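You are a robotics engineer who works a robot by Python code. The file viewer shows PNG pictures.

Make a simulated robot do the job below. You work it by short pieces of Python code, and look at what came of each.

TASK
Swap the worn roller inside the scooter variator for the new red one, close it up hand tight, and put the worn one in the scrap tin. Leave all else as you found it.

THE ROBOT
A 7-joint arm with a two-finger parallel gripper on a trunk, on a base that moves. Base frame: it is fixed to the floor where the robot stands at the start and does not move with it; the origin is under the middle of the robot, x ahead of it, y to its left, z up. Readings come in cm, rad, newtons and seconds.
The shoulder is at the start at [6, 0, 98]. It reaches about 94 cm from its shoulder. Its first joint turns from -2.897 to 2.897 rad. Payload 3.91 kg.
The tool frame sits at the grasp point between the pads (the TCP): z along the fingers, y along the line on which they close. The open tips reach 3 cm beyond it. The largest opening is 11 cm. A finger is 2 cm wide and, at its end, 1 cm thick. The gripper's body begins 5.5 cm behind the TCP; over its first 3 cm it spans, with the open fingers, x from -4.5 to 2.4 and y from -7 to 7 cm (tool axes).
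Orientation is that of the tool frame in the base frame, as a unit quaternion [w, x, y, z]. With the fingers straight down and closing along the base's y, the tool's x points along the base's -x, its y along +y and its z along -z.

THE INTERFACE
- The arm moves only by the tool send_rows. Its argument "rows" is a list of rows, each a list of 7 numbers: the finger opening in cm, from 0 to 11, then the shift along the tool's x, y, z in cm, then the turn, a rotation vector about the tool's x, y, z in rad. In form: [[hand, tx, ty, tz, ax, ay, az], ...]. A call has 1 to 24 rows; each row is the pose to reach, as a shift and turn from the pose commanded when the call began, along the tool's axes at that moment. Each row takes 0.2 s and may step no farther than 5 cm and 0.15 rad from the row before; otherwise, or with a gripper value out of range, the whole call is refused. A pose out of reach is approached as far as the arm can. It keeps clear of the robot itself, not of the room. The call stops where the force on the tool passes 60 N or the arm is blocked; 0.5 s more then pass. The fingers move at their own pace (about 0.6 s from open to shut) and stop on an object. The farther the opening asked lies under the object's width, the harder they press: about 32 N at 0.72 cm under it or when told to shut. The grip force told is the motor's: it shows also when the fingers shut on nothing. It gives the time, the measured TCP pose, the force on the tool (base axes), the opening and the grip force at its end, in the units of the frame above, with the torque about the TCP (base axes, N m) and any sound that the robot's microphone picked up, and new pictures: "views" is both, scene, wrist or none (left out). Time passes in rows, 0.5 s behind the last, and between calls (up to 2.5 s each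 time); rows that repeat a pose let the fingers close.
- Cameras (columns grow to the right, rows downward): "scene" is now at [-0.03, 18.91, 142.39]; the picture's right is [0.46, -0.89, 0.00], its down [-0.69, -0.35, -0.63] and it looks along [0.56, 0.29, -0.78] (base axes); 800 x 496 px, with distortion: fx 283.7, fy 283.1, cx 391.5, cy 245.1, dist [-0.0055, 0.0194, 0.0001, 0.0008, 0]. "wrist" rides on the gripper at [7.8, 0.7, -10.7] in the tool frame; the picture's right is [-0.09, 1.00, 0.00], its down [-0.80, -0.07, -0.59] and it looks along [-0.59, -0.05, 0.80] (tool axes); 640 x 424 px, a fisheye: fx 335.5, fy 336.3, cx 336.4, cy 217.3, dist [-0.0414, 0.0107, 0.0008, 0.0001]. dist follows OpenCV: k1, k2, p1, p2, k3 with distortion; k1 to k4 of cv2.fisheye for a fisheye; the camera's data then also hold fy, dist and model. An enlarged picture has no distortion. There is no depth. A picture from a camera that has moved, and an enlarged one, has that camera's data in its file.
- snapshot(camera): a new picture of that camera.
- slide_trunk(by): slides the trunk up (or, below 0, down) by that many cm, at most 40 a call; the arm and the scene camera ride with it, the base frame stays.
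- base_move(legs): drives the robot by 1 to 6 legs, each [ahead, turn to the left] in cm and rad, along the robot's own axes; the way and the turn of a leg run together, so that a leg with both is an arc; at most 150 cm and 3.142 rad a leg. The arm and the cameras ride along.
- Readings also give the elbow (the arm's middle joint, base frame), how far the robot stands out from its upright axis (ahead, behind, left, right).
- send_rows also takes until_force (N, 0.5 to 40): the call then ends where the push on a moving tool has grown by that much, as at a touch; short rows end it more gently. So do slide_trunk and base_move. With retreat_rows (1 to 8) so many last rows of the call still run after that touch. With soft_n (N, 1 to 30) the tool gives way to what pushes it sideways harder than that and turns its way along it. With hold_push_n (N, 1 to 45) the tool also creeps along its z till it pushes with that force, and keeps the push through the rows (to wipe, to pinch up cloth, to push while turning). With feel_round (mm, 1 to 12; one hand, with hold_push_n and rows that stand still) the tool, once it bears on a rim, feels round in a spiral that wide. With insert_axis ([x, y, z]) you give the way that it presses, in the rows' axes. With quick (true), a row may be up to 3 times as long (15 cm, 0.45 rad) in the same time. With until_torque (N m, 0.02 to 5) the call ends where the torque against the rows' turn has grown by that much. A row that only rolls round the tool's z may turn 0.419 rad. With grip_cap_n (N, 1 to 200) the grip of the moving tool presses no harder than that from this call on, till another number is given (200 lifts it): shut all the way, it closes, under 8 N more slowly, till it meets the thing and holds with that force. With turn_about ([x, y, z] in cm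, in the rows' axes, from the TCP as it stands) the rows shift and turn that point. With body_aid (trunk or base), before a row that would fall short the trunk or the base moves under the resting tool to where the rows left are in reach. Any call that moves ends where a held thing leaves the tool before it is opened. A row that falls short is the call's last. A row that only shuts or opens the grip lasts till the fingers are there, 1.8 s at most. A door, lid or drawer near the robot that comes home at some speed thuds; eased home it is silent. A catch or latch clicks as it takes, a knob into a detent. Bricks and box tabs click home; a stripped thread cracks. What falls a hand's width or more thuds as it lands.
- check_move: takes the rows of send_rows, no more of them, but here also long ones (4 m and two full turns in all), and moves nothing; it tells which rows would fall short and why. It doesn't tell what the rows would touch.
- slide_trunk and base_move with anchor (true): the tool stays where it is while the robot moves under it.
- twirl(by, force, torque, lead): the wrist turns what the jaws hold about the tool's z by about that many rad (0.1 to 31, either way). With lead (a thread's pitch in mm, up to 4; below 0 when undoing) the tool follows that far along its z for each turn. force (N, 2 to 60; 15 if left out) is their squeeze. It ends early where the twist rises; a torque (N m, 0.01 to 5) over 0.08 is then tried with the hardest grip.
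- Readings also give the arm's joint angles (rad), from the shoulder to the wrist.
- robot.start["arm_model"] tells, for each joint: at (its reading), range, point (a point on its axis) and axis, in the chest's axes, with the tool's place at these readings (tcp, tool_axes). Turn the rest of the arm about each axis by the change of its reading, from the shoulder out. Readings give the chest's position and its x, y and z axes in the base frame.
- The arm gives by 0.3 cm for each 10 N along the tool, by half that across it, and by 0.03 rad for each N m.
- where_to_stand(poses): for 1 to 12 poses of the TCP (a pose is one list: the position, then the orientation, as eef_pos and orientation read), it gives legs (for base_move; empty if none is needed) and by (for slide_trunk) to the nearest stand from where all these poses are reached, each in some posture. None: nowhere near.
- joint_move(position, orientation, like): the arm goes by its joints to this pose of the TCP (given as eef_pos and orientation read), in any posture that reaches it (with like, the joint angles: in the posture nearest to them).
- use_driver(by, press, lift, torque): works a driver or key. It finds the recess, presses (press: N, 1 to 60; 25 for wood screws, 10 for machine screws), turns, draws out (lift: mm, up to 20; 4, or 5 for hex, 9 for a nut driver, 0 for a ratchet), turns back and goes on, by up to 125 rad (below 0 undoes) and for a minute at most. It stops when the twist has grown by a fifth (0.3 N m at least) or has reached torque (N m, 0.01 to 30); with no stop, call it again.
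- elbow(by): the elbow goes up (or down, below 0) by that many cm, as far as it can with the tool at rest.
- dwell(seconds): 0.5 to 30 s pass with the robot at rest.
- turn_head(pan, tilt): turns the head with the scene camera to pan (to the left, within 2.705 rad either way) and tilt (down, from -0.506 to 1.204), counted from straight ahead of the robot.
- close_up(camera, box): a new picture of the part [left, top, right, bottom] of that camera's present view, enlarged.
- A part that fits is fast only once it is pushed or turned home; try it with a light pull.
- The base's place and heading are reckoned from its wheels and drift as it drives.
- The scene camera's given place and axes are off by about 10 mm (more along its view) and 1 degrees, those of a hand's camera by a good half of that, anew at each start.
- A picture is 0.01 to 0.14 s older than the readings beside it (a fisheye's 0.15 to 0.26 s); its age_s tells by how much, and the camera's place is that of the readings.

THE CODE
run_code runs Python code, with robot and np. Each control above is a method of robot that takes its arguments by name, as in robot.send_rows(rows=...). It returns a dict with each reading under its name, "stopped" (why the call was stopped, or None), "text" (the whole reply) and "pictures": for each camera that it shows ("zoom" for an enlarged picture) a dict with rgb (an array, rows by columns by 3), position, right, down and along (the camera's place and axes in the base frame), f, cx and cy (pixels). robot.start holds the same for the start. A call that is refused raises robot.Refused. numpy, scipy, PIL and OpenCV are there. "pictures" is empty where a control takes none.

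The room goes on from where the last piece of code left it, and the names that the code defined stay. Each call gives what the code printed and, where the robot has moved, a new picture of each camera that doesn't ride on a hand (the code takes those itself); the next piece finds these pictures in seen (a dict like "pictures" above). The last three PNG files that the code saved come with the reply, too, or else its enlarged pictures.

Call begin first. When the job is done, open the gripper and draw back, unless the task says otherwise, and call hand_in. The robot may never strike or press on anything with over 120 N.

Request:
begin()

```text
The code runs in /workdir/runs/start0.
clock: 0.0
eef_pos: [41.23, 2.48, 99.65]
orientation: [0.0, 0.0, 1.0, 0.0]
ft_force: [0.1, 0.2, 0.3]
wrist_torque: [-0.03, 0.04, -0.01]
gripper_width: 11.0
gripper_force: 0.1
joint angles: [-0.047, 0.0, 0.019, 2.147, 0.0, 0.995, 0.066]
elbow: [9.9, 0.08, 136.13]
trunk travel left (down, up): [-42.5, 18.5]
robot x, y, heading: [0.06, 0.31, 0.001]
stands out: [45.8, 25.0, 27.4, 25.8]
chest position: [-0.02, 0.01, 98.04]
chest axes: [[1.0, 0.0, 0.0], [0.0, 1.0, -0.0001], [0.0, 0.0001, 1.0]]
head pan, tilt: [0.473, 0.89]
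at 0 s; pictures: scene
```

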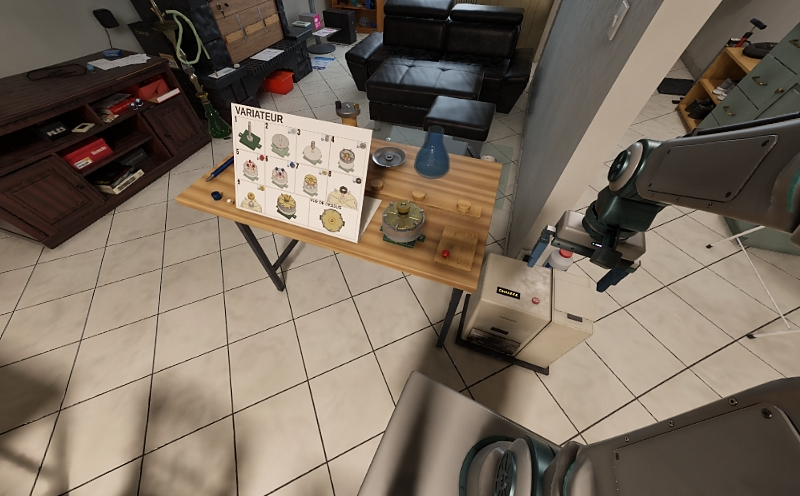

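```python
import numpy as np, cv2
from PIL import Image
print(robot.start.keys())
print(robot.start['arm_model'])
def save(p,name):
    Image.fromarray(np.asarray(p['rgb']).astype(np.uint8)).save(name)
r=robot.close_up(camera='scene',box=[225,95,385,250]); save(r['pictures']['zoom'],'a.png'); print(r['text'])
r=robot.close_up(camera='scene',box=[355,130,505,290]); save(r['pictures']['zoom'],'b.png')
print({k:v for k,v in r['pictures']['zoom'].items() if k!='rgb'}, r['pictures']['zoom']['rgb'].shape)
r=robot.snapshot(camera='wrist'); save(r['pictures']['wrist'],'c.png')
print({k:v for k,v in r['pictures']['wrist'].items() if k!='rgb'})
```

```text
dict_keys(['stopped', 'text', 'clock', 'eef_pos', 'orientation', 'ft_force', 'wrist_torque', 'gripper_width', 'gripper_force', 'joint angles', 'elbow', 'trunk travel left (down, up)', 'robot x, y, heading', 'stands out', 'chest position', 'chest axes', 'head pan, tilt', 'pictures', 'arm_model'])
{'at': [-0.04782, 0.00017, 0.0185, 2.14693, 0.00017, 0.99449, 0.06632], 'range': [[-2.86234, 2.86234], [-1.46608, 2.05949], [-2.56563, 2.56563], [0.03491, 2.56563], [-2.86234, 2.86234], [-2.00713, 2.00713], [-3.00197, 3.00197]], 'point': [[6.0, -0.01, -15.99], [6.0, -0.01, 0.01], [6.0, -0.01, 11.41], [9.78, 0.24, 38.01], [21.2, 1.0, 35.07], [41.11, 2.33, 22.11], [41.11, 2.33, 15.11]], 'axis': [[0.0, 0.0001, -1.0], [-0.0479, 0.9989, 0.0001], [0.0002, -0.0001, 1.0], [-0.0664, 0.9978, 0.0001], [0.8367, 0.0557, -0.5448], [-0.0663, 0.9978, 0.0002], [0.0, 0.0002, -1.0]], 'slides': [False, False, False, False, False, False, False], 'tcp': [41.12, 2.33, 1.61], 'tool_axes': [[-1.0, 0.0, 0.0], [0.0, 1.0, 0.0002], [0.0, 0.0002, -1.0]]}
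3.21 times; it has an f, cx and cy of its own
{'position': array([-3.0000e-02,  1.8910e+01,  1.4239e+02]), 'right': array([ 4.561e-01, -8.899e-01,  1.000e-04]), 'down': array([-0.6915, -0.3545, -0.6294]), 'along': array([ 0.5601,  0.287 , -0.7771]), 'f': 882.5, 'cx': 280.3, 'cy': 359.0, 'age_s': 0.027} (499, 800, 3)
{'position': array([ 33.36,   3.05, 110.2 ]), 'right': array([ 0.0888,  0.996 , -0.0016]), 'down': array([ 0.8007, -0.0704,  0.5949]), 'along': array([ 0.5924, -0.0542, -0.8038]), 'f': 335.5, 'cx': 336.4, 'cy': 217.3, 'fy': 336.3, 'dist': array([-0.0414,  0.0107,  0.0008,  0.0001]), 'model': 'fisheye', 'age_s': 0.234}
at 0 s; pictures: a.png, b.png, c.png
```

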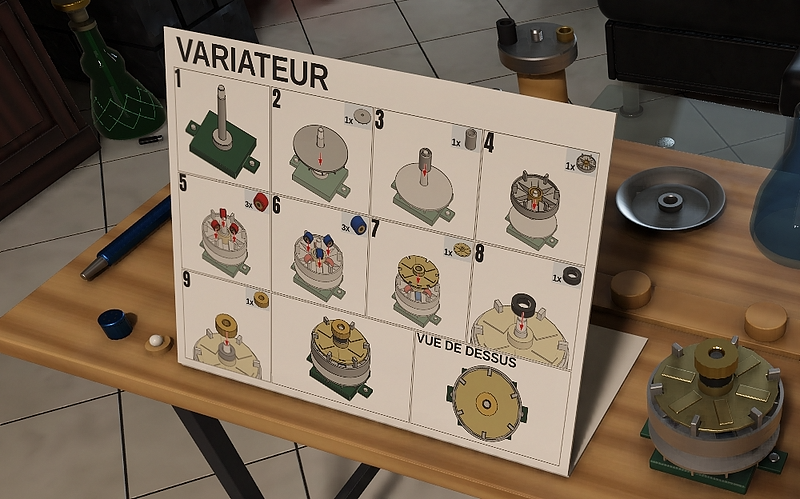

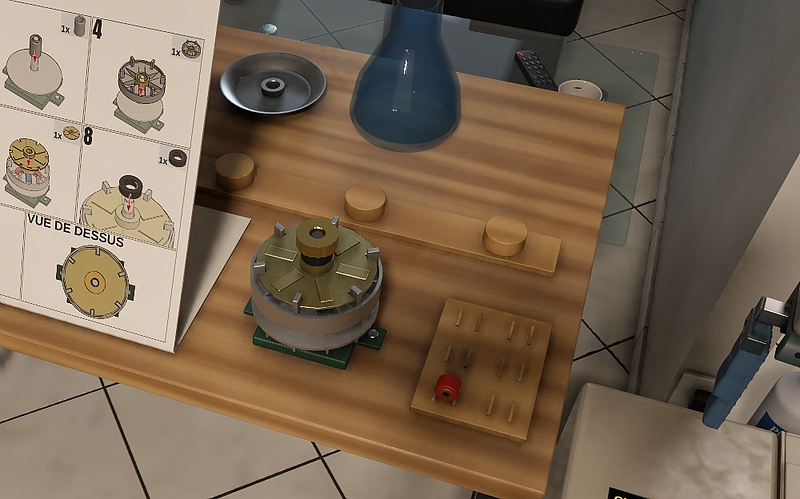

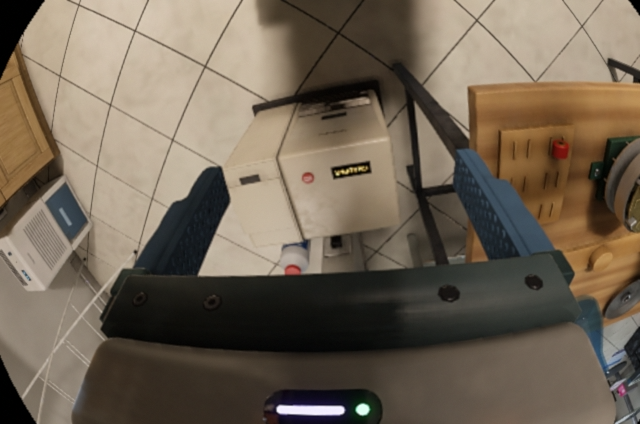

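```python
r=robot.close_up(camera='scene',box=[230,110,310,170]); save(r['pictures']['zoom'],'a.png'); print(r['text'])
r=robot.close_up(camera='scene',box=[290,120,375,190]); save(r['pictures']['zoom'],'b.png')
r=robot.close_up(camera='scene',box=[230,150,310,215]); save(r['pictures']['zoom'],'c.png')
```

```text
8.30 times; it has an f, cx and cy of its own
at 0 s; pictures: a.png, b.png, c.png
```

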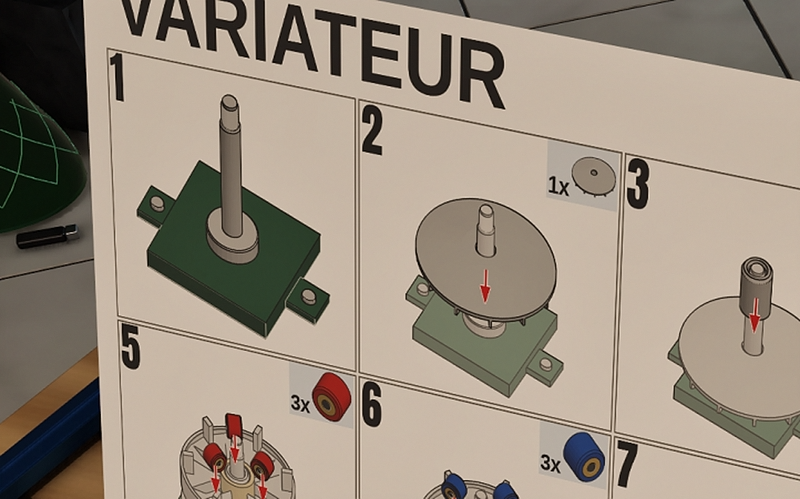

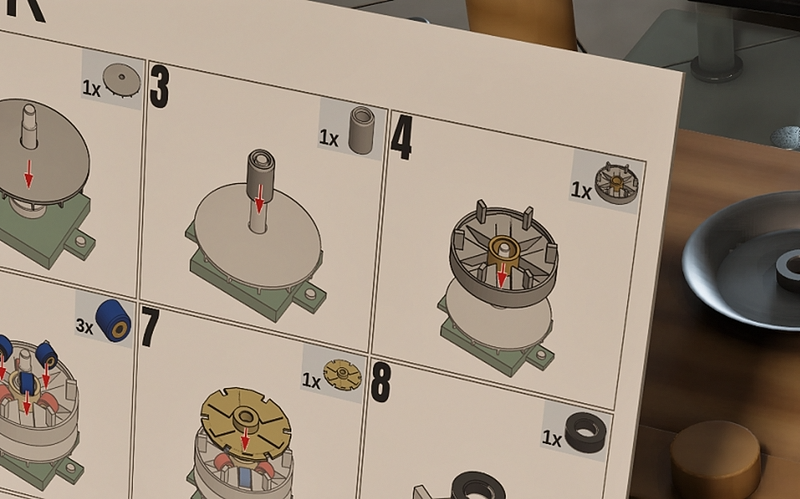

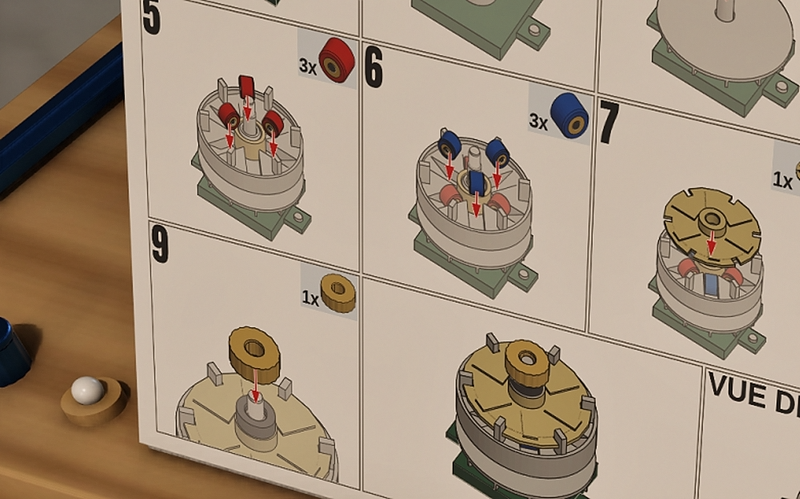

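```python
r=robot.close_up(camera='scene',box=[280,165,370,245]); save(r['pictures']['zoom'],'a.png'); print(r['text'])
r=robot.close_up(camera='scene',box=[370,190,440,255]); save(r['pictures']['zoom'],'b.png')
r=robot.close_up(camera='scene',box=[320,90,440,190]); save(r['pictures']['zoom'],'c.png')
```

```text
6.22 times; it has an f, cx and cy of its own
at 0 s; pictures: a.png, b.png, c.png
```

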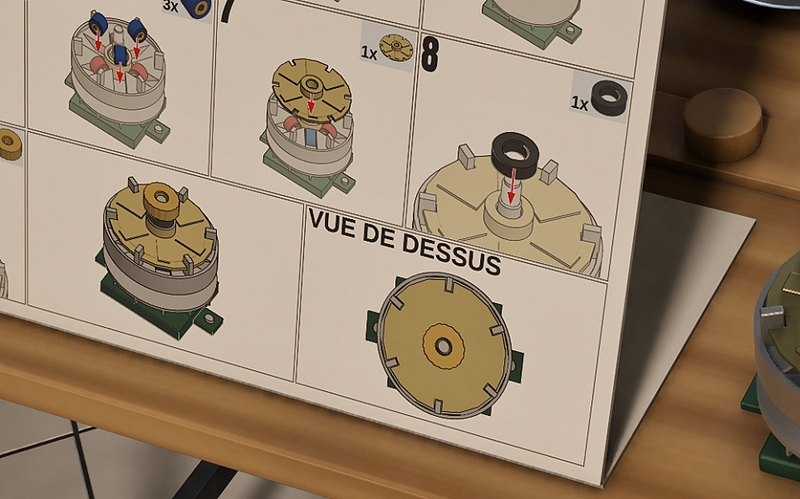

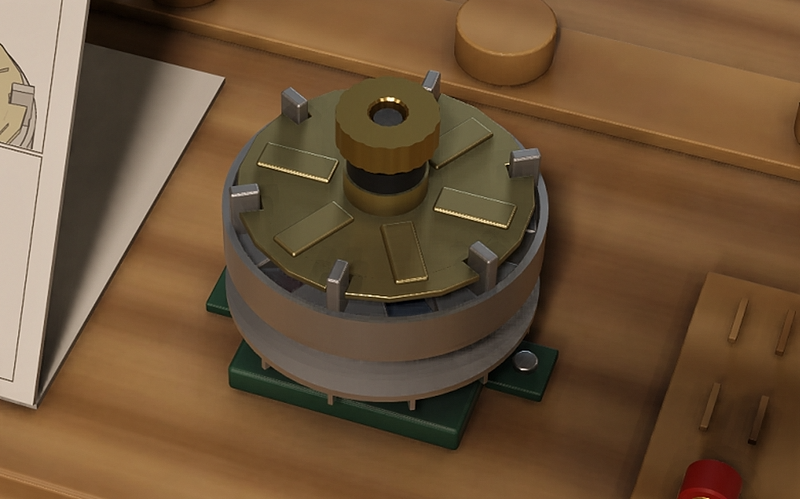

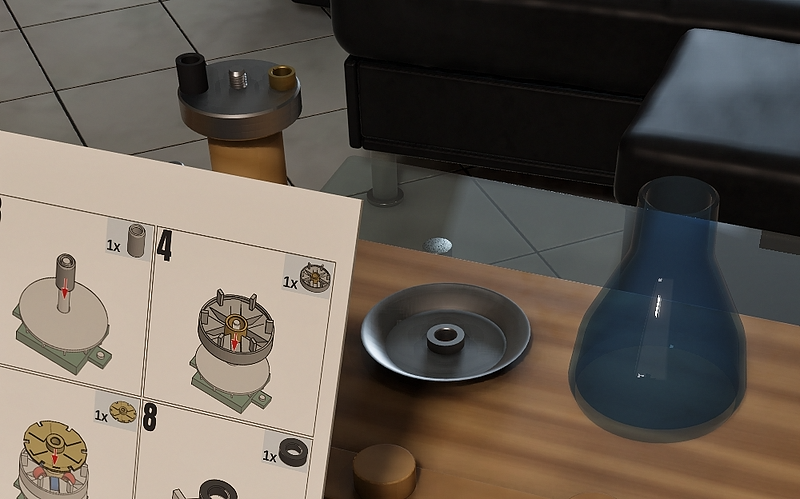

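```python
from scipy.spatial.transform import Rotation as Rot
np.set_printoptions(precision=3,suppress=True,linewidth=160)
def ray(p,u,v):
    if p.get('model')=='fisheye':
        K=np.array([[p['f'],0,p['cx']],[0,p['fy'],p['cy']],[0,0,1.]])
        x,y=cv2.fisheye.undistortPoints(np.array([[[u,v]]],float),K,np.array(p['dist'],float))[0,0]
    elif 'dist' in p:
        K=np.array([[p['f'],0,p['cx']],[0,p['fy'],p['cy']],[0,0,1.]])
        x,y=cv2.undistortPoints(np.array([[[u,v]]],float),K,np.array(p['dist'],float))[0,0]
    else:
        x,y=(u-p['cx'])/p['f'],(v-p['cy'])/p['f']
    d=x*np.array(p['right'])+y*np.array(p['down'])+np.array(p['along'])
    return np.array(p['position'],float),d/np.linalg.norm(d)
def proj(p,X):
    X=np.atleast_2d(np.array(X,float))-np.array(p['position'])
    c=np.stack([X@p['right'],X@p['down'],X@p['along']],1)
    if p.get('model')=='fisheye':
        K=np.array([[p['f'],0,p['cx']],[0,p['fy'],p['cy']],[0,0,1.]])
        uv=cv2.fisheye.projectPoints(c.reshape(-1,1,3),np.zeros(3),np.zeros(3),K,np.array(p['dist'],float))[0].reshape(-1,2)
    elif 'dist' in p:
        K=np.array([[p['f'],0,p['cx']],[0,p['fy'],p['cy']],[0,0,1.]])
        uv=cv2.projectPoints(c.reshape(-1,1,3),np.zeros(3),np.zeros(3),K,np.array(p['dist'],float))[0].reshape(-1,2)
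    else:
        uv=np.stack([p['cx']+p['f']*c[:,0]/c[:,2],p['cy']+p['f']*c[:,1]/c[:,2]],1)
    return uv if len(uv)>1 else uv[0]
def onz(p,u,v,z):
    o,d=ray(p,u,v); return o+d*(z-o[2])/d[2]
def tri(obs):
    A=np.zeros((3,3));b=np.zeros(3);rs=[]
    for p,u,v in obs:
        o,d=ray(p,u,v);M=np.eye(3)-np.outer(d,d);A+=M;b+=M@o;rs.append((o,M))
    X=np.linalg.solve(A,b)
    return X,[round(float(np.linalg.norm(M@(X-o))),3) for o,M in rs]
S0=robot.snapshot(camera='scene')['pictures']['scene']
W0=robot.snapshot(camera='wrist')['pictures']['wrist']
print(tri([(S0,445,254),(W0,561,149)]))
print(tri([(S0,476,289),(W0,469,86)]))
for n,(u,v) in dict(nut=(404,207),rest1=(376,184),rest2=(419,194),rest3=(464,205),tin=(389,158),flask=(432,163),cardTR=(372,130),cardBR=(358,242),tabc=(502,163)).items():
    print(n,onz(S0,u,v,75),onz(S0,u,v,85))
print(robot.start['text'])
```

```text
(array([47.699, 27.137, 81.177]), [0.193, 0.193])
(array([42.078, 16.074, 78.81 ]), [0.728, 0.728])
nut [65.499 47.673 75.   ] [55.775 43.405 85.   ]
rest1 [71.904 62.232 75.   ] [61.23  55.804 85.   ]
rest2 [74.029 45.802 75.   ] [63.039 41.811 85.   ]
rest3 [75.848 29.673 75.   ] [64.589 28.076 85.   ]
tin [88.791 65.583 75.   ] [75.611 58.657 85.   ]
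flask [93.573 48.704 75.   ] [79.683 44.283 85.   ]
cardTR [104.728  82.612  75.   ] [89.183 73.159 85.   ]
cardBR [44.925 53.558 75.   ] [38.254 48.417 85.   ]
tabc [106.293  23.835  75.   ] [90.516 23.104 85.   ]
clock: 0.0
eef_pos: [41.23, 2.48, 99.65]
orientation: [0.0, 0.0, 1.0, 0.0]
ft_force: [0.1, 0.2, 0.3]
wrist_torque: [-0.03, 0.04, -0.01]
gripper_width: 11.0
gripper_force: 0.1
joint angles: [-0.047, 0.0, 0.019, 2.147, 0.0, 0.995, 0.066]
elbow: [9.9, 0.08, 136.13]
trunk travel left (down, up): [-42.5, 18.5]
robot x, y, heading: [0.06, 0.31, 0.001]
stands out: [45.8, 25.0, 27.4, 25.8]
chest position: [-0.02, 0.01, 98.04]
chest axes: [[1.0, 0.0, 0.0], [0.0, 1.0, -0.0001], [0.0, 0.0001, 1.0]]
head pan, tilt: [0.473, 0.89]
at 0 s; pictures: none, as the robot has not moved
```

```python
ST=dict(robot.start)
def upd(r):
    for k,v in r.items():
        if k not in('pictures',): ST[k]=v
    return r
def q2R(q): return Rot.from_quat([q[1],q[2],q[3],q[0]]).as_matrix()
def R2q(R):
    x,y,z,w=Rot.from_matrix(R).as_quat(); return [w,x,y,z]
R0=np.diag([-1.,1,-1])
def Rz(a): return Rot.from_rotvec([0,0,a]).as_matrix()
def Rd(yaw_deg): return Rz(np.radians(yaw_deg))@R0
def cur(): return np.array(ST['eef_pos'],float),q2R(ST['orientation'])
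def yaw():
    R=cur()[1]; return np.degrees(np.arctan2(-R[1,0],-R[0,0]))
GW=[11.0]
def mkrows(pos,R,w,step=3.0,astep=0.12,hold=0):
    p,Rc=cur()
    if pos is None: pos=p
    if R is None: R=Rc
    d=Rc.T@(np.array(pos,float)-p); a=Rot.from_matrix(Rc.T@R).as_rotvec()
    n=max(1,int(np.ceil(np.linalg.norm(d)/step)),int(np.ceil(np.linalg.norm(a)/astep)))
    return [[w,*(d*(i+1)/n),*(a*(i+1)/n)] for i in range(n)]+[[w,*d,*a]]*hold
def brief(r):
    R=q2R(r['orientation'])
    print('t',r['clock'],'pos',r['eef_pos'],'yaw %.1f'%np.degrees(np.arctan2(-R[1,0],-R[0,0])),'z',np.round(R[:,2],3),'F',r['ft_force'],'T',r['wrist_torque'],'w',r['gripper_width'],'gf',r['gripper_force'],'stop',r['stopped'])
    for l in r['text'].split('\n'):
        if any(s in l.lower() for s in('sound','heard','click','thud','short','microph')): print('   !!',l)
def go(pos=None,R=None,w=None,step=3.0,astep=0.12,hold=0,quiet=False,**kw):
    if w is None: w=GW[0]
    GW[0]=w
    while True:
        rows=mkrows(pos,R,w,step,astep,hold)
        rows=[[float(x) for x in row] for row in rows]
        r=upd(robot.send_rows(rows=rows[:24],**kw))
        if len(rows)-hold<=24 or r['stopped']: break
    if not quiet or r['stopped']: brief(r)
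    return r
def snap(cam='wrist',name=None):
    p=robot.snapshot(camera=cam)['pictures'][cam]
    if name: save(p,name)
    return p
def zoom(cam,box,name=None):
    p=robot.close_up(camera=cam,box=[int(round(b)) for b in box])['pictures']['zoom']
    if name: save(p,name)
    return p
for n,(u,v) in dict(cardBR=(358,242),cardBL=(236,207),foot=(381,200)).items(): print(n,onz(S0,u,v,79.5))
r=go([45,10,112],Rd(0))
r=go([48,30,112],Rd(0)); print(r['text'])
W1=snap('wrist','a.png')
```

```text
cardBR [41.923 51.245 79.5  ]
cardBL [36.573 93.673 79.5  ]
foot [60.684 53.89  79.5  ]
t 1.5 pos [44.94, 9.89, 112.01] yaw -0.0 z [ 0.    -0.002 -1.   ] F [0.4, -0.4, -0.2] T [-0.03, 0.01, -0.02] w 11.0 gf 0.1 stop None
t 3.4 pos [47.96, 30.13, 111.94] yaw -0.1 z [-0.    -0.002 -1.   ] F [0.0, -0.3, 0.2] T [0.03, -0.02, -0.01] w 11.0 gf 0.2 stop None
clock: 3.4
eef_pos: [47.96, 30.13, 111.94]
orientation: [0.0, 0.001, 1.0, -0.001]
ft_force: [0.0, -0.3, 0.2]
wrist_torque: [0.03, -0.02, -0.01]
gripper_width: 11.0
gripper_force: 0.2
joint angles: [-0.435, 0.354, 0.265, 1.332, -0.094, 1.468, 0.695]
elbow: [20.43, 8.09, 132.16]
joints allow a turn about the tool's z of: [2.443, -4.363]
trunk travel left (down, up): [-42.5, 18.5]
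robot x, y, heading: [0.06, 0.31, 0.001]
stands out: [53.4, 25.0, 37.1, 25.8]
chest position: [-0.03, 0.0, 98.04]
chest axes: [[1.0, 0.0001, 0.0001], [-0.0001, 1.0, 0.0001], [-0.0001, -0.0001, 1.0]]
head pan, tilt: [0.473, 0.89]
at 3 s; pictures: scene, a.png
```

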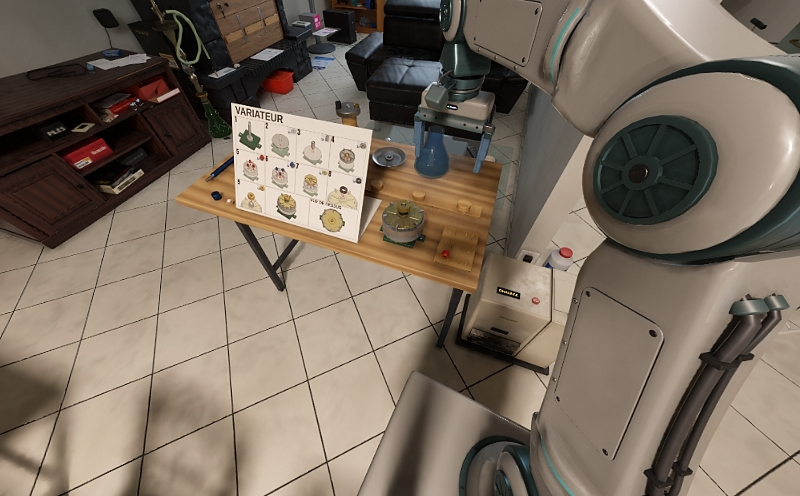

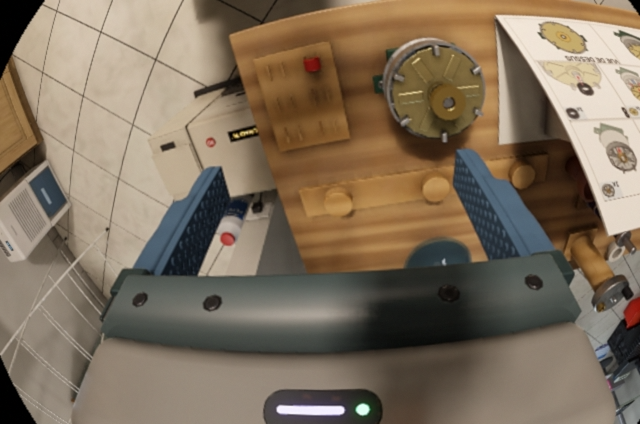

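```python
print(tri([(S0,372,130),(W1,608,234)]))
print(tri([(S0,358,242),(W1,496,16)]))
print(tri([(S0,404,207),(W1,449,103)]))
print(tri([(S0,445,254),(W1,312,64),(W0,561,149)]))
Z1v=zoom('wrist',[370,25,510,150],'a.png')
Z1t=zoom('wrist',[240,30,370,160],'b.png')
Z1r=zoom('wrist',[290,130,640,330],'c.png')
```

```text
(array([ 56.396,  53.218, 106.077]), [0.014, 0.014])
(array([41.096, 50.861, 80.84 ]), [0.272, 0.272])
(array([50.55 , 41.304, 90.396]), [0.19, 0.19])
(array([47.49 , 27.082, 81.347]), [0.258, 0.186, 0.188])
at 3 s; pictures: a.png, b.png, c.png
```

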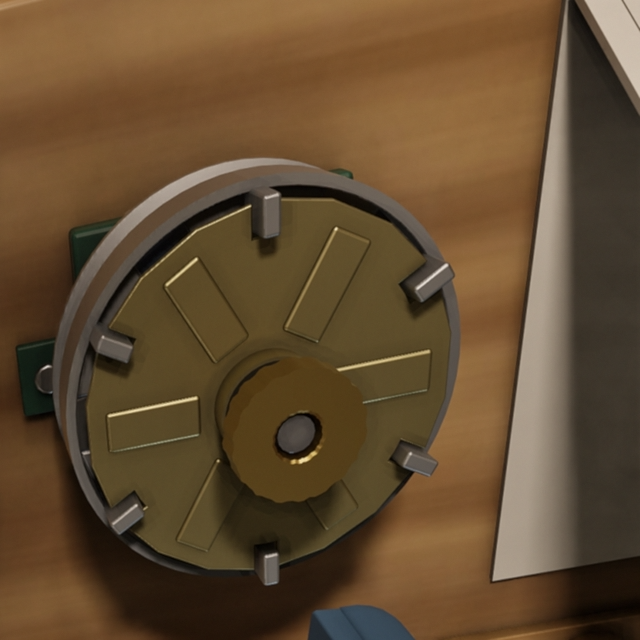

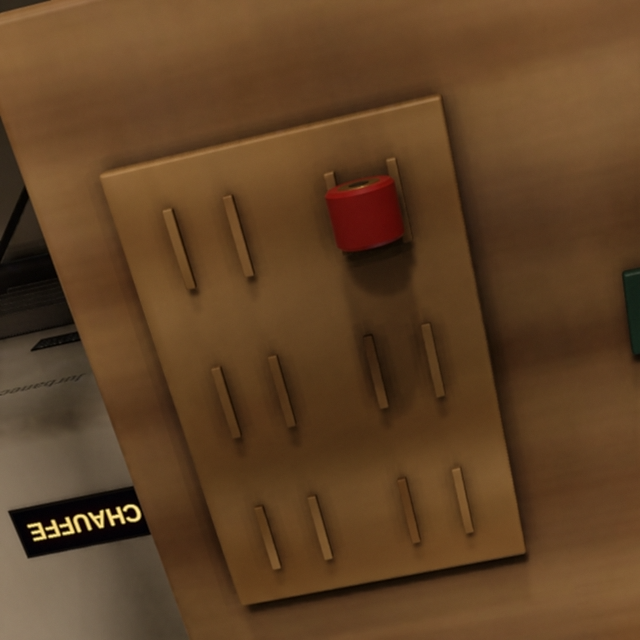

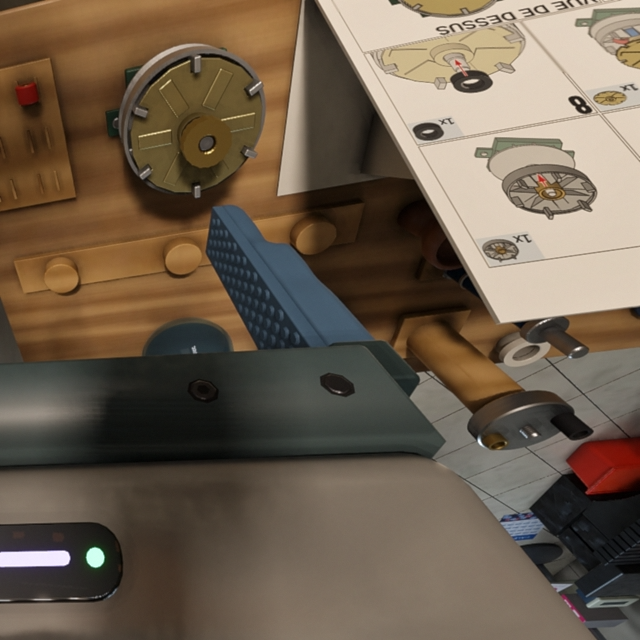

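```python
print(robot.check_move(rows=mkrows([72,50,118],Rd(0),11,step=100,astep=3))['text'])
r=go([55,35,120],Rd(0))
r=go([70,50,120],Rd(0)); print(r['text'])
W2=snap('wrist','a.png')
```

```text
would fall short: row 1 (row 1: the arm is stretched; short by 19.6 cm and 0.0 rad; no clear posture reaches the last pose from here; it does with the base 30.0 cm ahead and 0.0 to the left and the trunk moved by 15.0; with body_aid the robot looks for a place from which the rows are in reach)
t 5.0 pos [54.75, 34.75, 119.7] yaw 0.1 z [-0.     0.002 -1.   ] F [-0.3, 0.4, 0.5] T [-0.01, 0.02, -0.02] w 11.0 gf 0.0 stop None
   !! out of reach, approached as far as the arm can: row 4 (row 4: joint 6 at its end (1 is at the shoulder); short by 0.3 cm and 0.0 rad)
t 5.7 pos [54.82, 34.89, 119.71] yaw -0.0 z [ 0.     0.002 -1.   ] F [0.2, 0.9, 0.0] T [0.0, 0.01, 0.06] w 11.0 gf 0.0 stop None
   !! out of reach, approached as far as the arm can: row 1 (row 1: joint 6 at its end (1 is at the shoulder); short by 2.5 cm and 0.0 rad)
clock: 5.7
eef_pos: [54.82, 34.89, 119.71]
orientation: [0.0, 0.0, 1.0, 0.001]
ft_force: [0.2, 0.9, 0.0]
wrist_torque: [0.0, 0.01, 0.06]
gripper_width: 11.0
gripper_force: 0.0
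joint angles: [-0.613, 0.819, 0.037, 0.291, -0.028, 2.03, 0.625]
elbow: [30.84, 17.7, 121.37]
out of reach, approached as far as the arm can: row 1 (row 1: joint 6 at its end (1 is at the shoulder); short by 2.5 cm and 0.0 rad)
joints allow a turn about the tool's z of: [2.443, -3.665]
trunk travel left (down, up): [-42.5, 18.5]
robot x, y, heading: [0.06, 0.31, 0.001]
stands out: [60.4, 25.0, 41.9, 25.8]
chest position: [-0.03, 0.01, 98.09]
chest axes: [[1.0, 0.0, 0.0001], [0.0, 1.0, -0.0001], [-0.0001, 0.0001, 1.0]]
head pan, tilt: [0.473, 0.89]
at 6 s; pictures: scene, a.png
```

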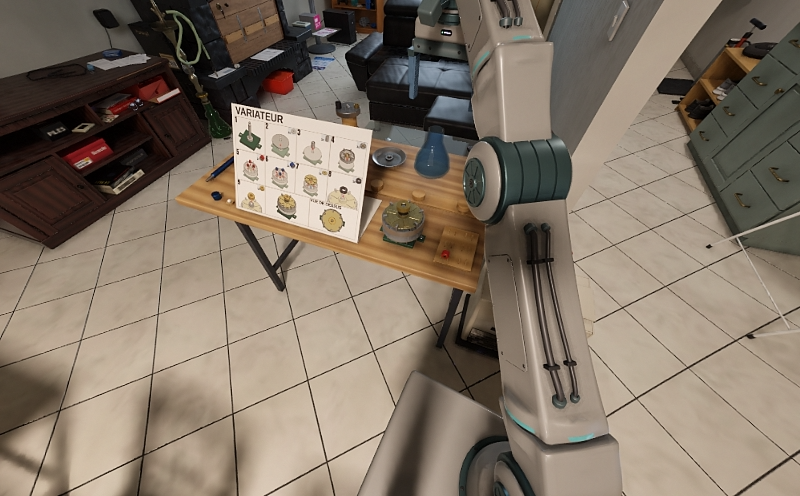

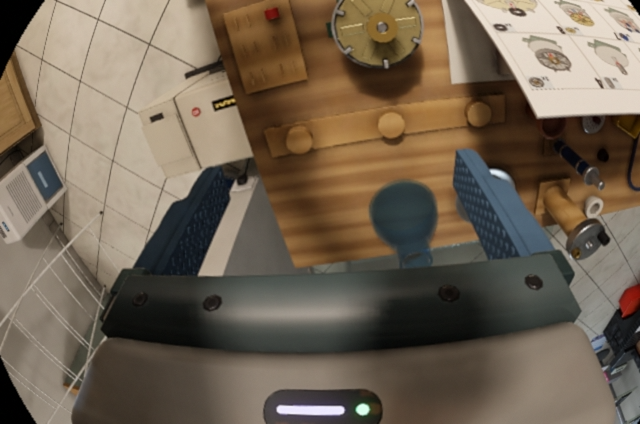

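```python
Z2=zoom('wrist',[470,90,640,270],'a.png')
r=go([48,30,112],Rd(0))
for z in (0,20,30,40): print(z,onz(S0,413,372,z))
print('legs',onz(S0,440,347,0),onz(S0,282,290,0))
print('table corners',[onz(S0,*uv,79.5) for uv in [(476,289),(502,163),(176,198)]])
print('heater',[onz(S0,*uv,0) for uv in [(458,343),(548,374)]])
Z=zoom('scene',[200,220,600,470],'b.png')
```

```text
t 7.2 pos [48.06, 29.72, 111.99] yaw 0.1 z [ 0.004  0.006 -1.   ] F [-0.3, 0.5, -0.8] T [0.03, 0.03, 0.03] w 11.0 gf 0.0 stop None
0 [38.229 27.081  0.   ]
20 [32.856 25.934 20.   ]
30 [30.169 25.36  30.   ]
40 [27.482 24.786 40.   ]
legs [55.176 19.956  0.   ] [ 44.464 112.207   0.   ]
table corners [array([42.298, 16.544, 79.5  ]), array([99.193, 23.506, 79.5  ]), array([ 30.737, 114.326,  79.5  ])]
heater [array([61.214, 12.607,  0.   ]), array([ 66.551, -29.711,   0.   ])]
at 7 s; pictures: scene, a.png, b.png
```

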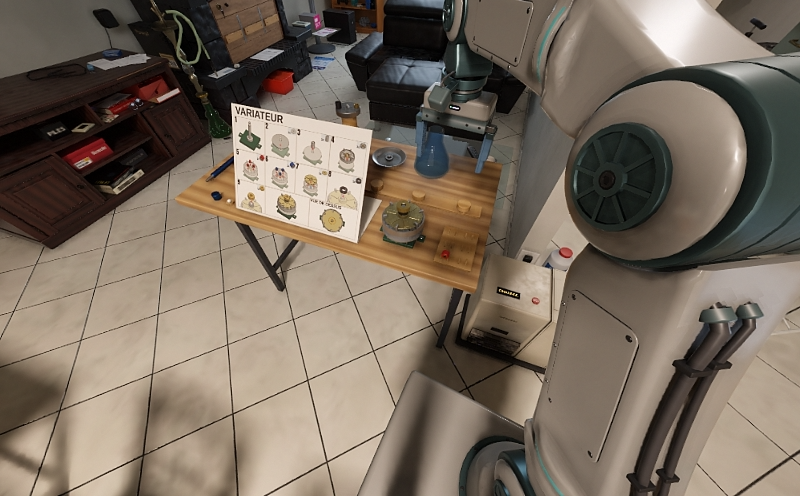

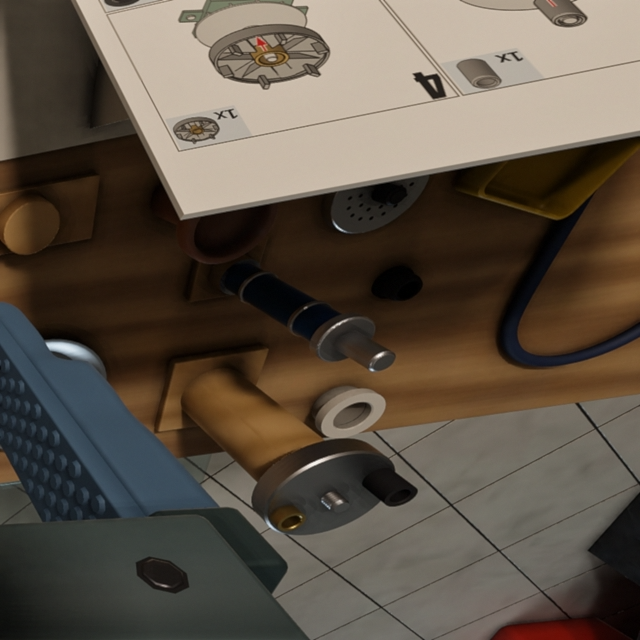

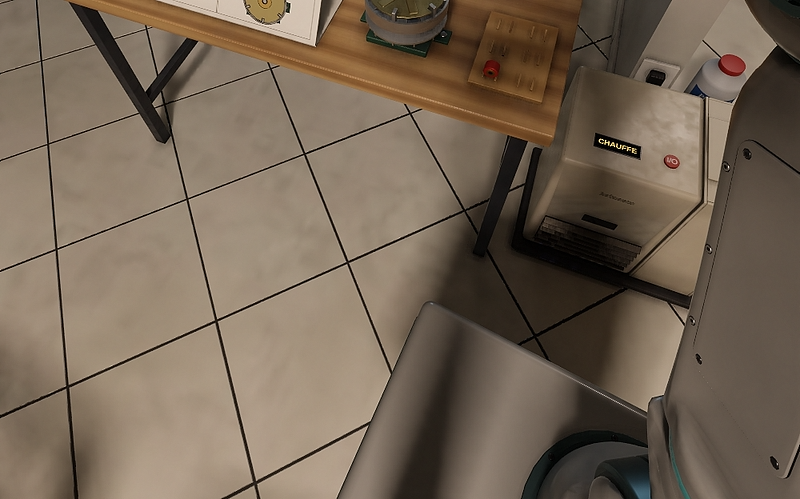

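```python
r=go([36,5,114],Rd(0))
r=robot.turn_head(pan=1.5,tilt=0.9); save(r['pictures']['scene'],'a.png')
r=robot.turn_head(pan=2.7,tilt=0.9); save(r['pictures']['scene'],'b.png')
r=robot.turn_head(pan=-2.3,tilt=0.9); save(r['pictures']['scene'],'c.png')
r=upd(robot.turn_head(pan=0.6,tilt=0.89))
```

```text
t 9.7 pos [36.02, 5.27, 114.1] yaw -0.0 z [ 0.     0.002 -1.   ] F [-0.2, 0.1, -0.7] T [0.02, 0.01, 0.0] w 11.0 gf 0.0 stop None
at 20 s; pictures: scene, a.png, b.png, c.png
```

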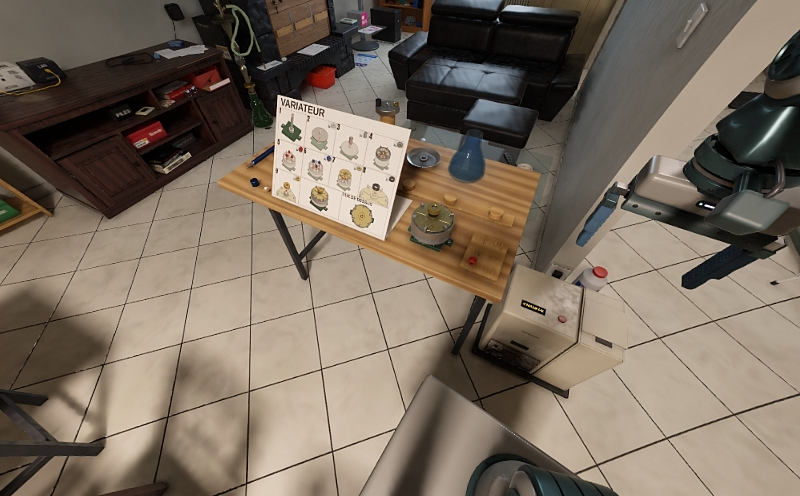

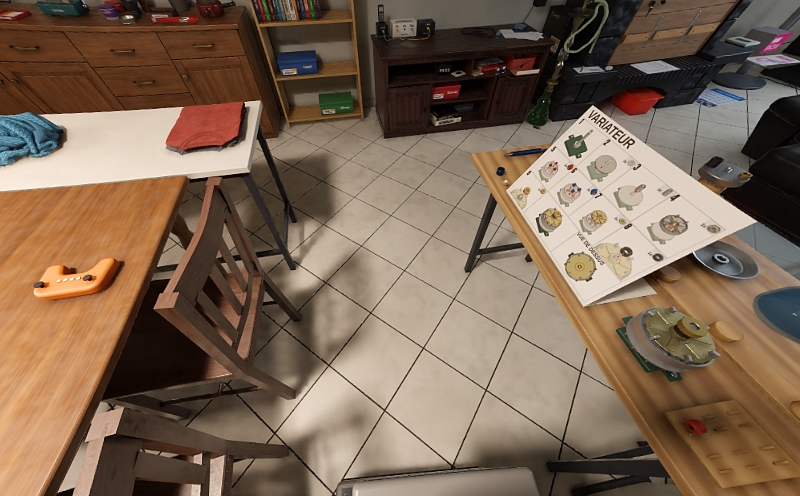

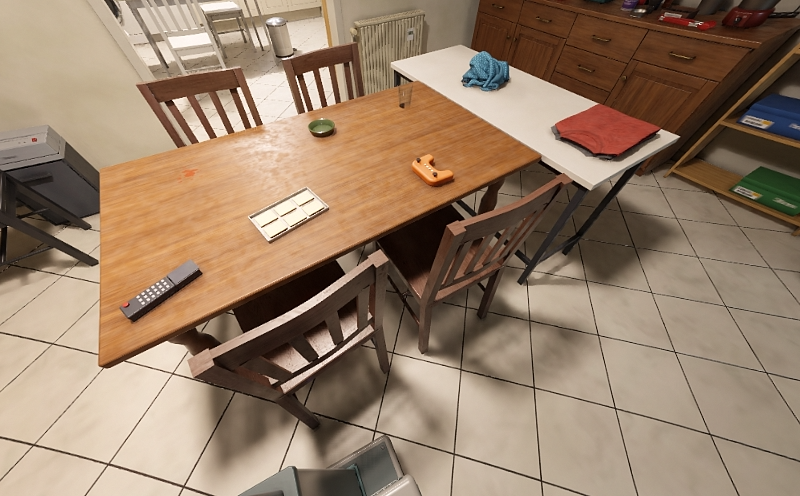

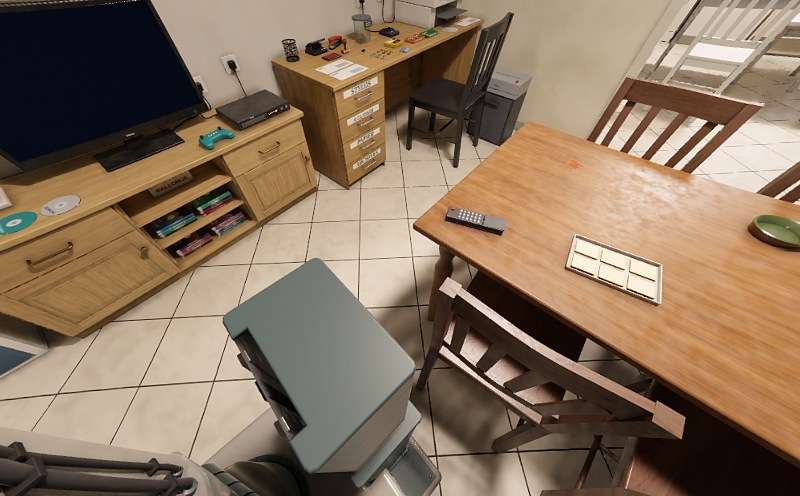

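```python
r=robot.turn_head(pan=1.5,tilt=0.9); SA=r['pictures']['scene']
for uv in [(290,395),(283,452),(300,318),(295,268),(468,270),(550,467),(575,492)]: print(uv,onz(SA,*uv,0))
for uv in [(160,305),(90,437),(215,180)]: print(uv,onz(SA,*uv,90))
print(tri([(SA,755,221),(S0,372,130)]), tri([(SA,592,105),(S0,232,103)]))
print(tri([(SA,585,305),(S0,358,242)]), tri([(SA,472,153),(S0,176,198)]))
Z=zoom('scene',[660,130,800,310],'a.png')
r=upd(robot.turn_head(pan=0.6,tilt=0.89))
print(onz(Z2,550,180,82),onz(Z2,555,218,85),onz(Z2,458,187,85),onz(Z2,640,140,85))
q=R2q(Rd(7))
print(robot.where_to_stand(poses=[[50.5,41.3,100,*q],[68,44,84,*q],[66,58,84,*q],[47.5,27,82,*q]])['text'])
```

```text
(290, 395) [-50.786  53.124   0.   ]
(283, 452) [-50.4    32.517   0.   ]
(300, 318) [-51.015  90.039   0.   ]
(295, 268) [-58.09  122.596   0.   ]
(468, 270) [ 45.407 113.648   0.   ]
(550, 467) [54.967 20.555  0.   ]
(575, 492) [60.959 13.207  0.   ]
(160, 305) [-51.523  52.862  90.   ]
(90, 437) [-51.797  31.441  90.   ]
(215, 180) [-52.954  92.387  90.   ]
(array([ 54.905,  52.288, 106.935]), [0.111, 0.111]) (array([ 52.931,  97.444, 104.963]), [0.174, 0.174])
(array([42.736, 51.868, 78.268]), [0.011, 0.011]) (array([ 34.291, 125.287,  72.588]), [0.269, 0.269])
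[64.273 95.682 82.   ] [66.066 94.189 85.   ] [63.138 85.741 85.   ] [60.983 96.293 85.   ]
legs: [[0.0, 1.326], [30.92, 0.0], [0.0, -1.326]]
by: 0.0
at 24 s; pictures: scene, a.png
```

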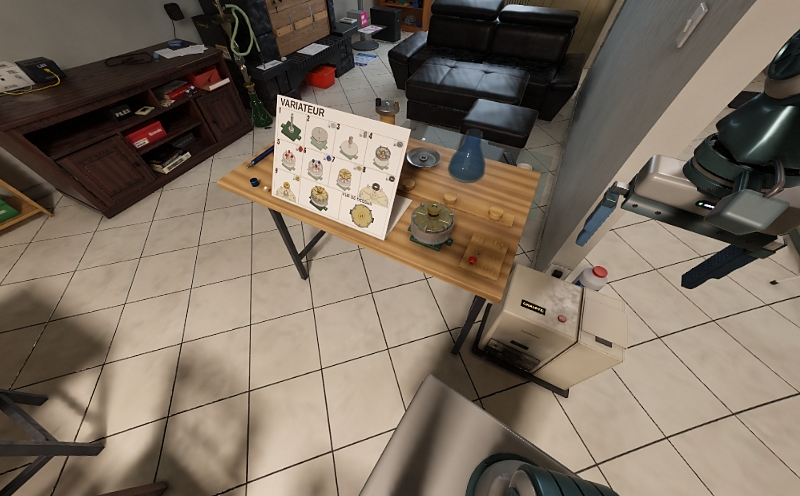

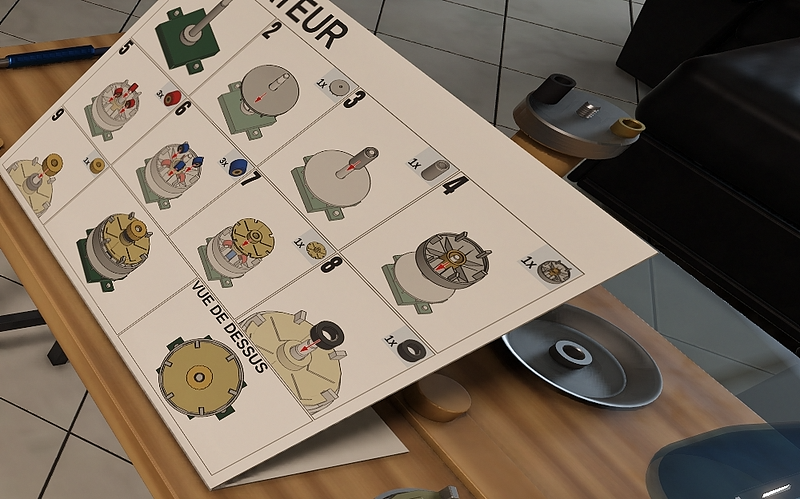

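```python
r=upd(robot.slide_trunk(by=12)); brief(r)
r=upd(robot.base_move(legs=[[0,1.52],[62,0],[0,-1.42]])); print(r['text'])
```

```text
t 25.6 pos [36.03, 5.26, 126.15] yaw -0.0 z [ 0.  0. -1.] F [0.2, -0.1, 0.7] T [0.01, -0.04, 0.0] w 11.0 gf 0.0 stop None
clock: 36.2
eef_pos: [39.12, 70.76, 126.14]
orientation: [0.0, -0.051, 0.999, 0.002]
ft_force: [1.4, 0.0, -0.1]
wrist_torque: [0.0, 0.0, 0.02]
gripper_width: 11.0
gripper_force: 0.1
joint angles: [-0.4, -0.229, -0.185, 1.937, -0.038, 1.428, 0.225]
elbow: [5.66, 59.63, 147.75]
trunk travel left (down, up): [-54.5, 6.5]
robot x, y, heading: [3.78, 61.89, 0.1]
stands out: [40.7, 25.9, 27.9, 25.8]
chest position: [3.73, 61.97, 110.07]
chest axes: [[0.9949, 0.1007, 0.0], [-0.1007, 0.9949, -0.0001], [0.0, 0.0001, 1.0]]
head pan, tilt: [0.6, 0.892]
at 36 s; pictures: scene
```

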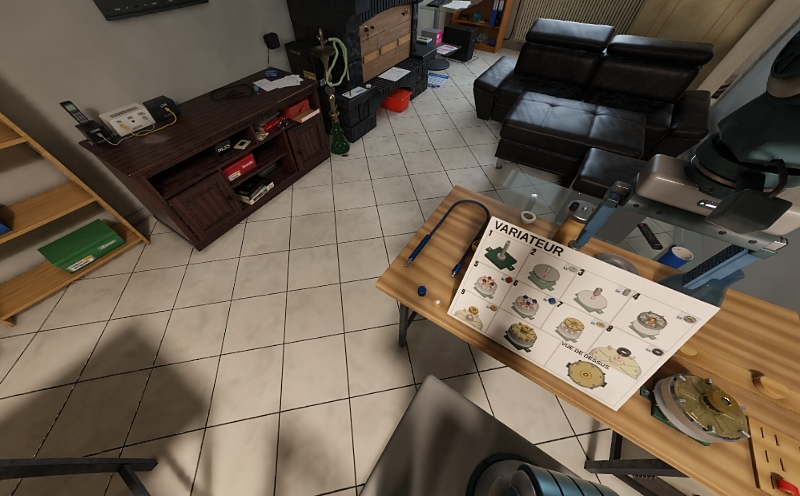

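```python
r=go([66,82,124],Rd(6))
W3=snap('wrist','a.png')
Z3=zoom('wrist',[200,0,560,260],'b.png')
```

```text
t 38.7 pos [65.95, 82.06, 123.99] yaw 5.8 z [-0.002  0.002 -1.   ] F [0.4, -0.2, 0.3] T [0.0, -0.02, 0.01] w 11.0 gf 0.1 stop None
at 39 s; pictures: scene, a.png, b.png
```

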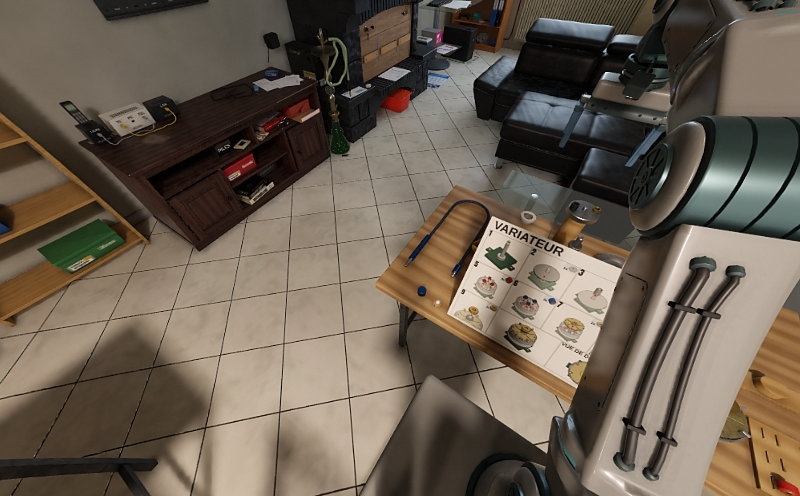

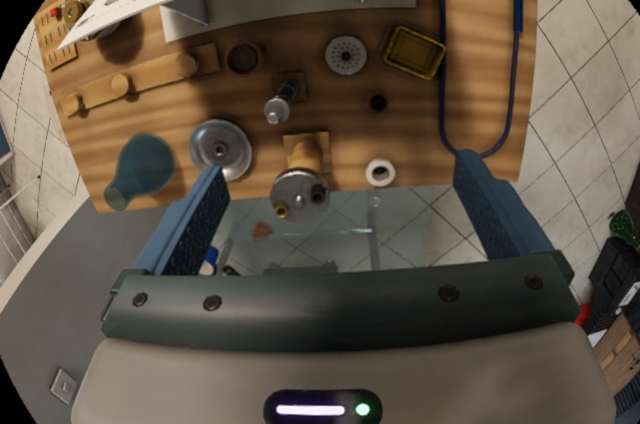

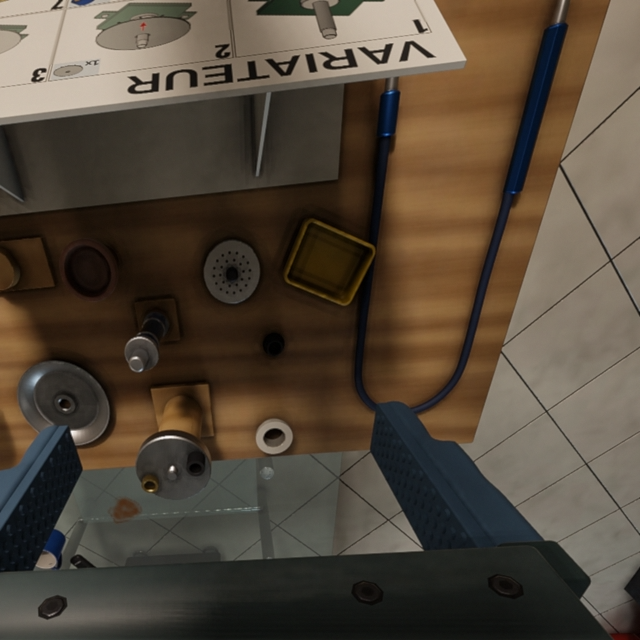

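```python
Z3a=zoom('wrist',[365,5,465,100],'a.png')
r=go([64,94,120],Rd(6))
W4=snap('wrist','b.png')
c=proj(W4,onz(W3,414,53,83)); print(c)
Z4a=zoom('wrist',[c[0]-55,max(0,c[1]-55),c[0]+55,c[1]+55],'c.png')
```

```text
t 40.3 pos [63.86, 94.09, 119.96] yaw 6.3 z [-0.     0.002 -1.   ] F [1.2, -0.6, 0.8] T [0.02, 0.01, 0.03] w 11.0 gf 0.0 stop None
[336.531  66.307]
at 40 s; pictures: scene, a.png, b.png, c.png
```

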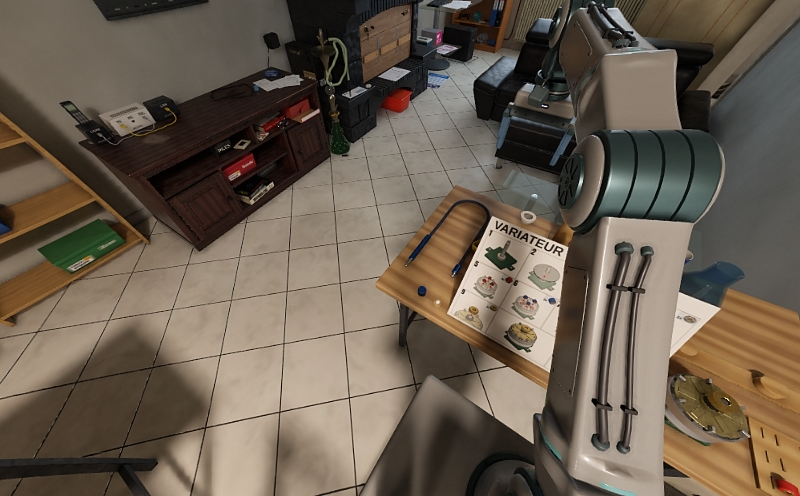

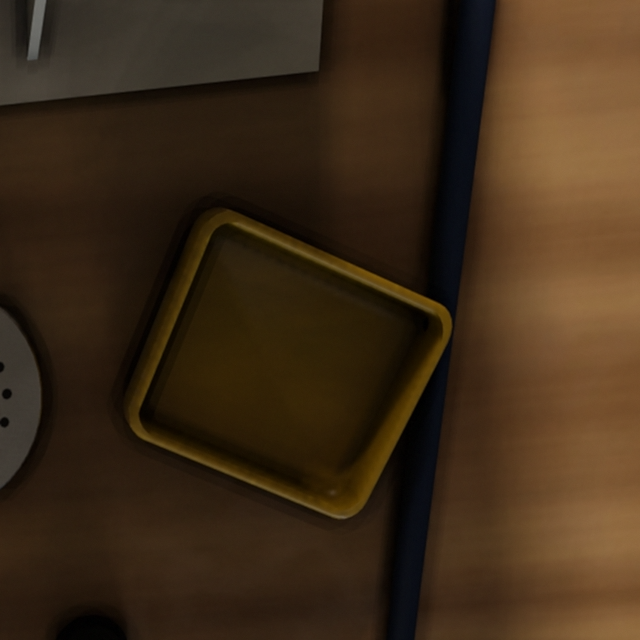

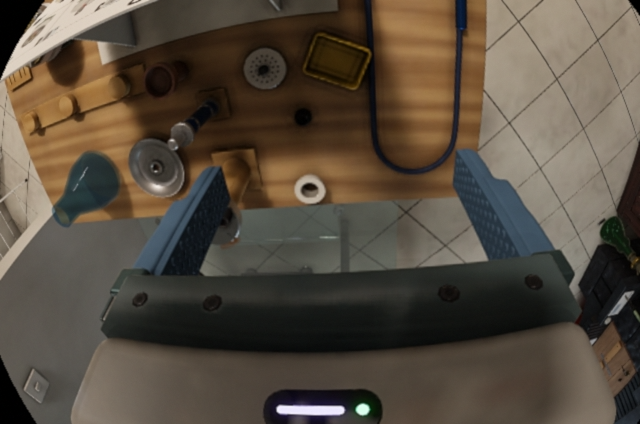

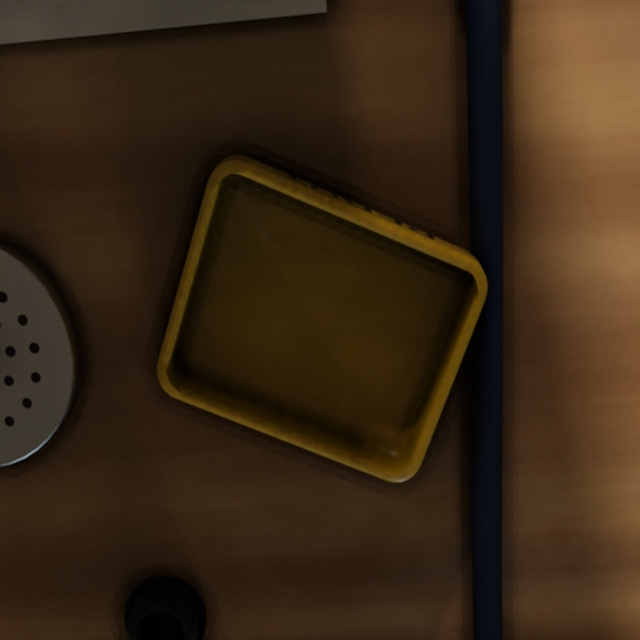

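```python
TINC=[]
for a,b in [((215,213),(228,160)),((450,315),(484,270)),((345,517),(402,480)),((128,425),(160,382))]:
    X,e=tri([(Z3a,*a),(Z4a,*b)]); TINC.append(X); print(X,e)
TIN=np.mean(TINC,0); print(TIN)
print('card top L',onz(Z3,465,65,106),onz(Z3,0,122,106))
print('foot',tri([(Z3a,319,71),(Z4a,327,13)]))
r=go([58,106,120],Rd(6))
W5=snap('wrist','b.png')
c=proj(W5,TIN); print(c)
Z5a=zoom('wrist',[c[0]-50,max(0,c[1]-50),c[0]+50,c[1]+50],'c.png')
```

```text
[60.519 91.58  82.481] [0.406, 0.406]
[62.938 98.803 83.509] [0.412, 0.412]
[68.731 96.839 83.1  ] [0.396, 0.396]
[66.128 89.512 82.985] [0.402, 0.402]
[64.579 94.184 83.019]
card top L [ 53.354  94.03  106.   ] [ 55.725  70.817 106.   ]
foot (array([57.145, 94.235, 81.733]), [0.377, 0.377])
t 41.7 pos [58.02, 105.81, 119.72] yaw 6.1 z [ 0.004 -0.006 -1.   ] F [-0.1, -0.7, 0.4] T [0.0, 0.0, -0.01] w 11.0 gf 0.0 stop None
[258.048 101.701]
at 42 s; pictures: scene, b.png, c.png
```

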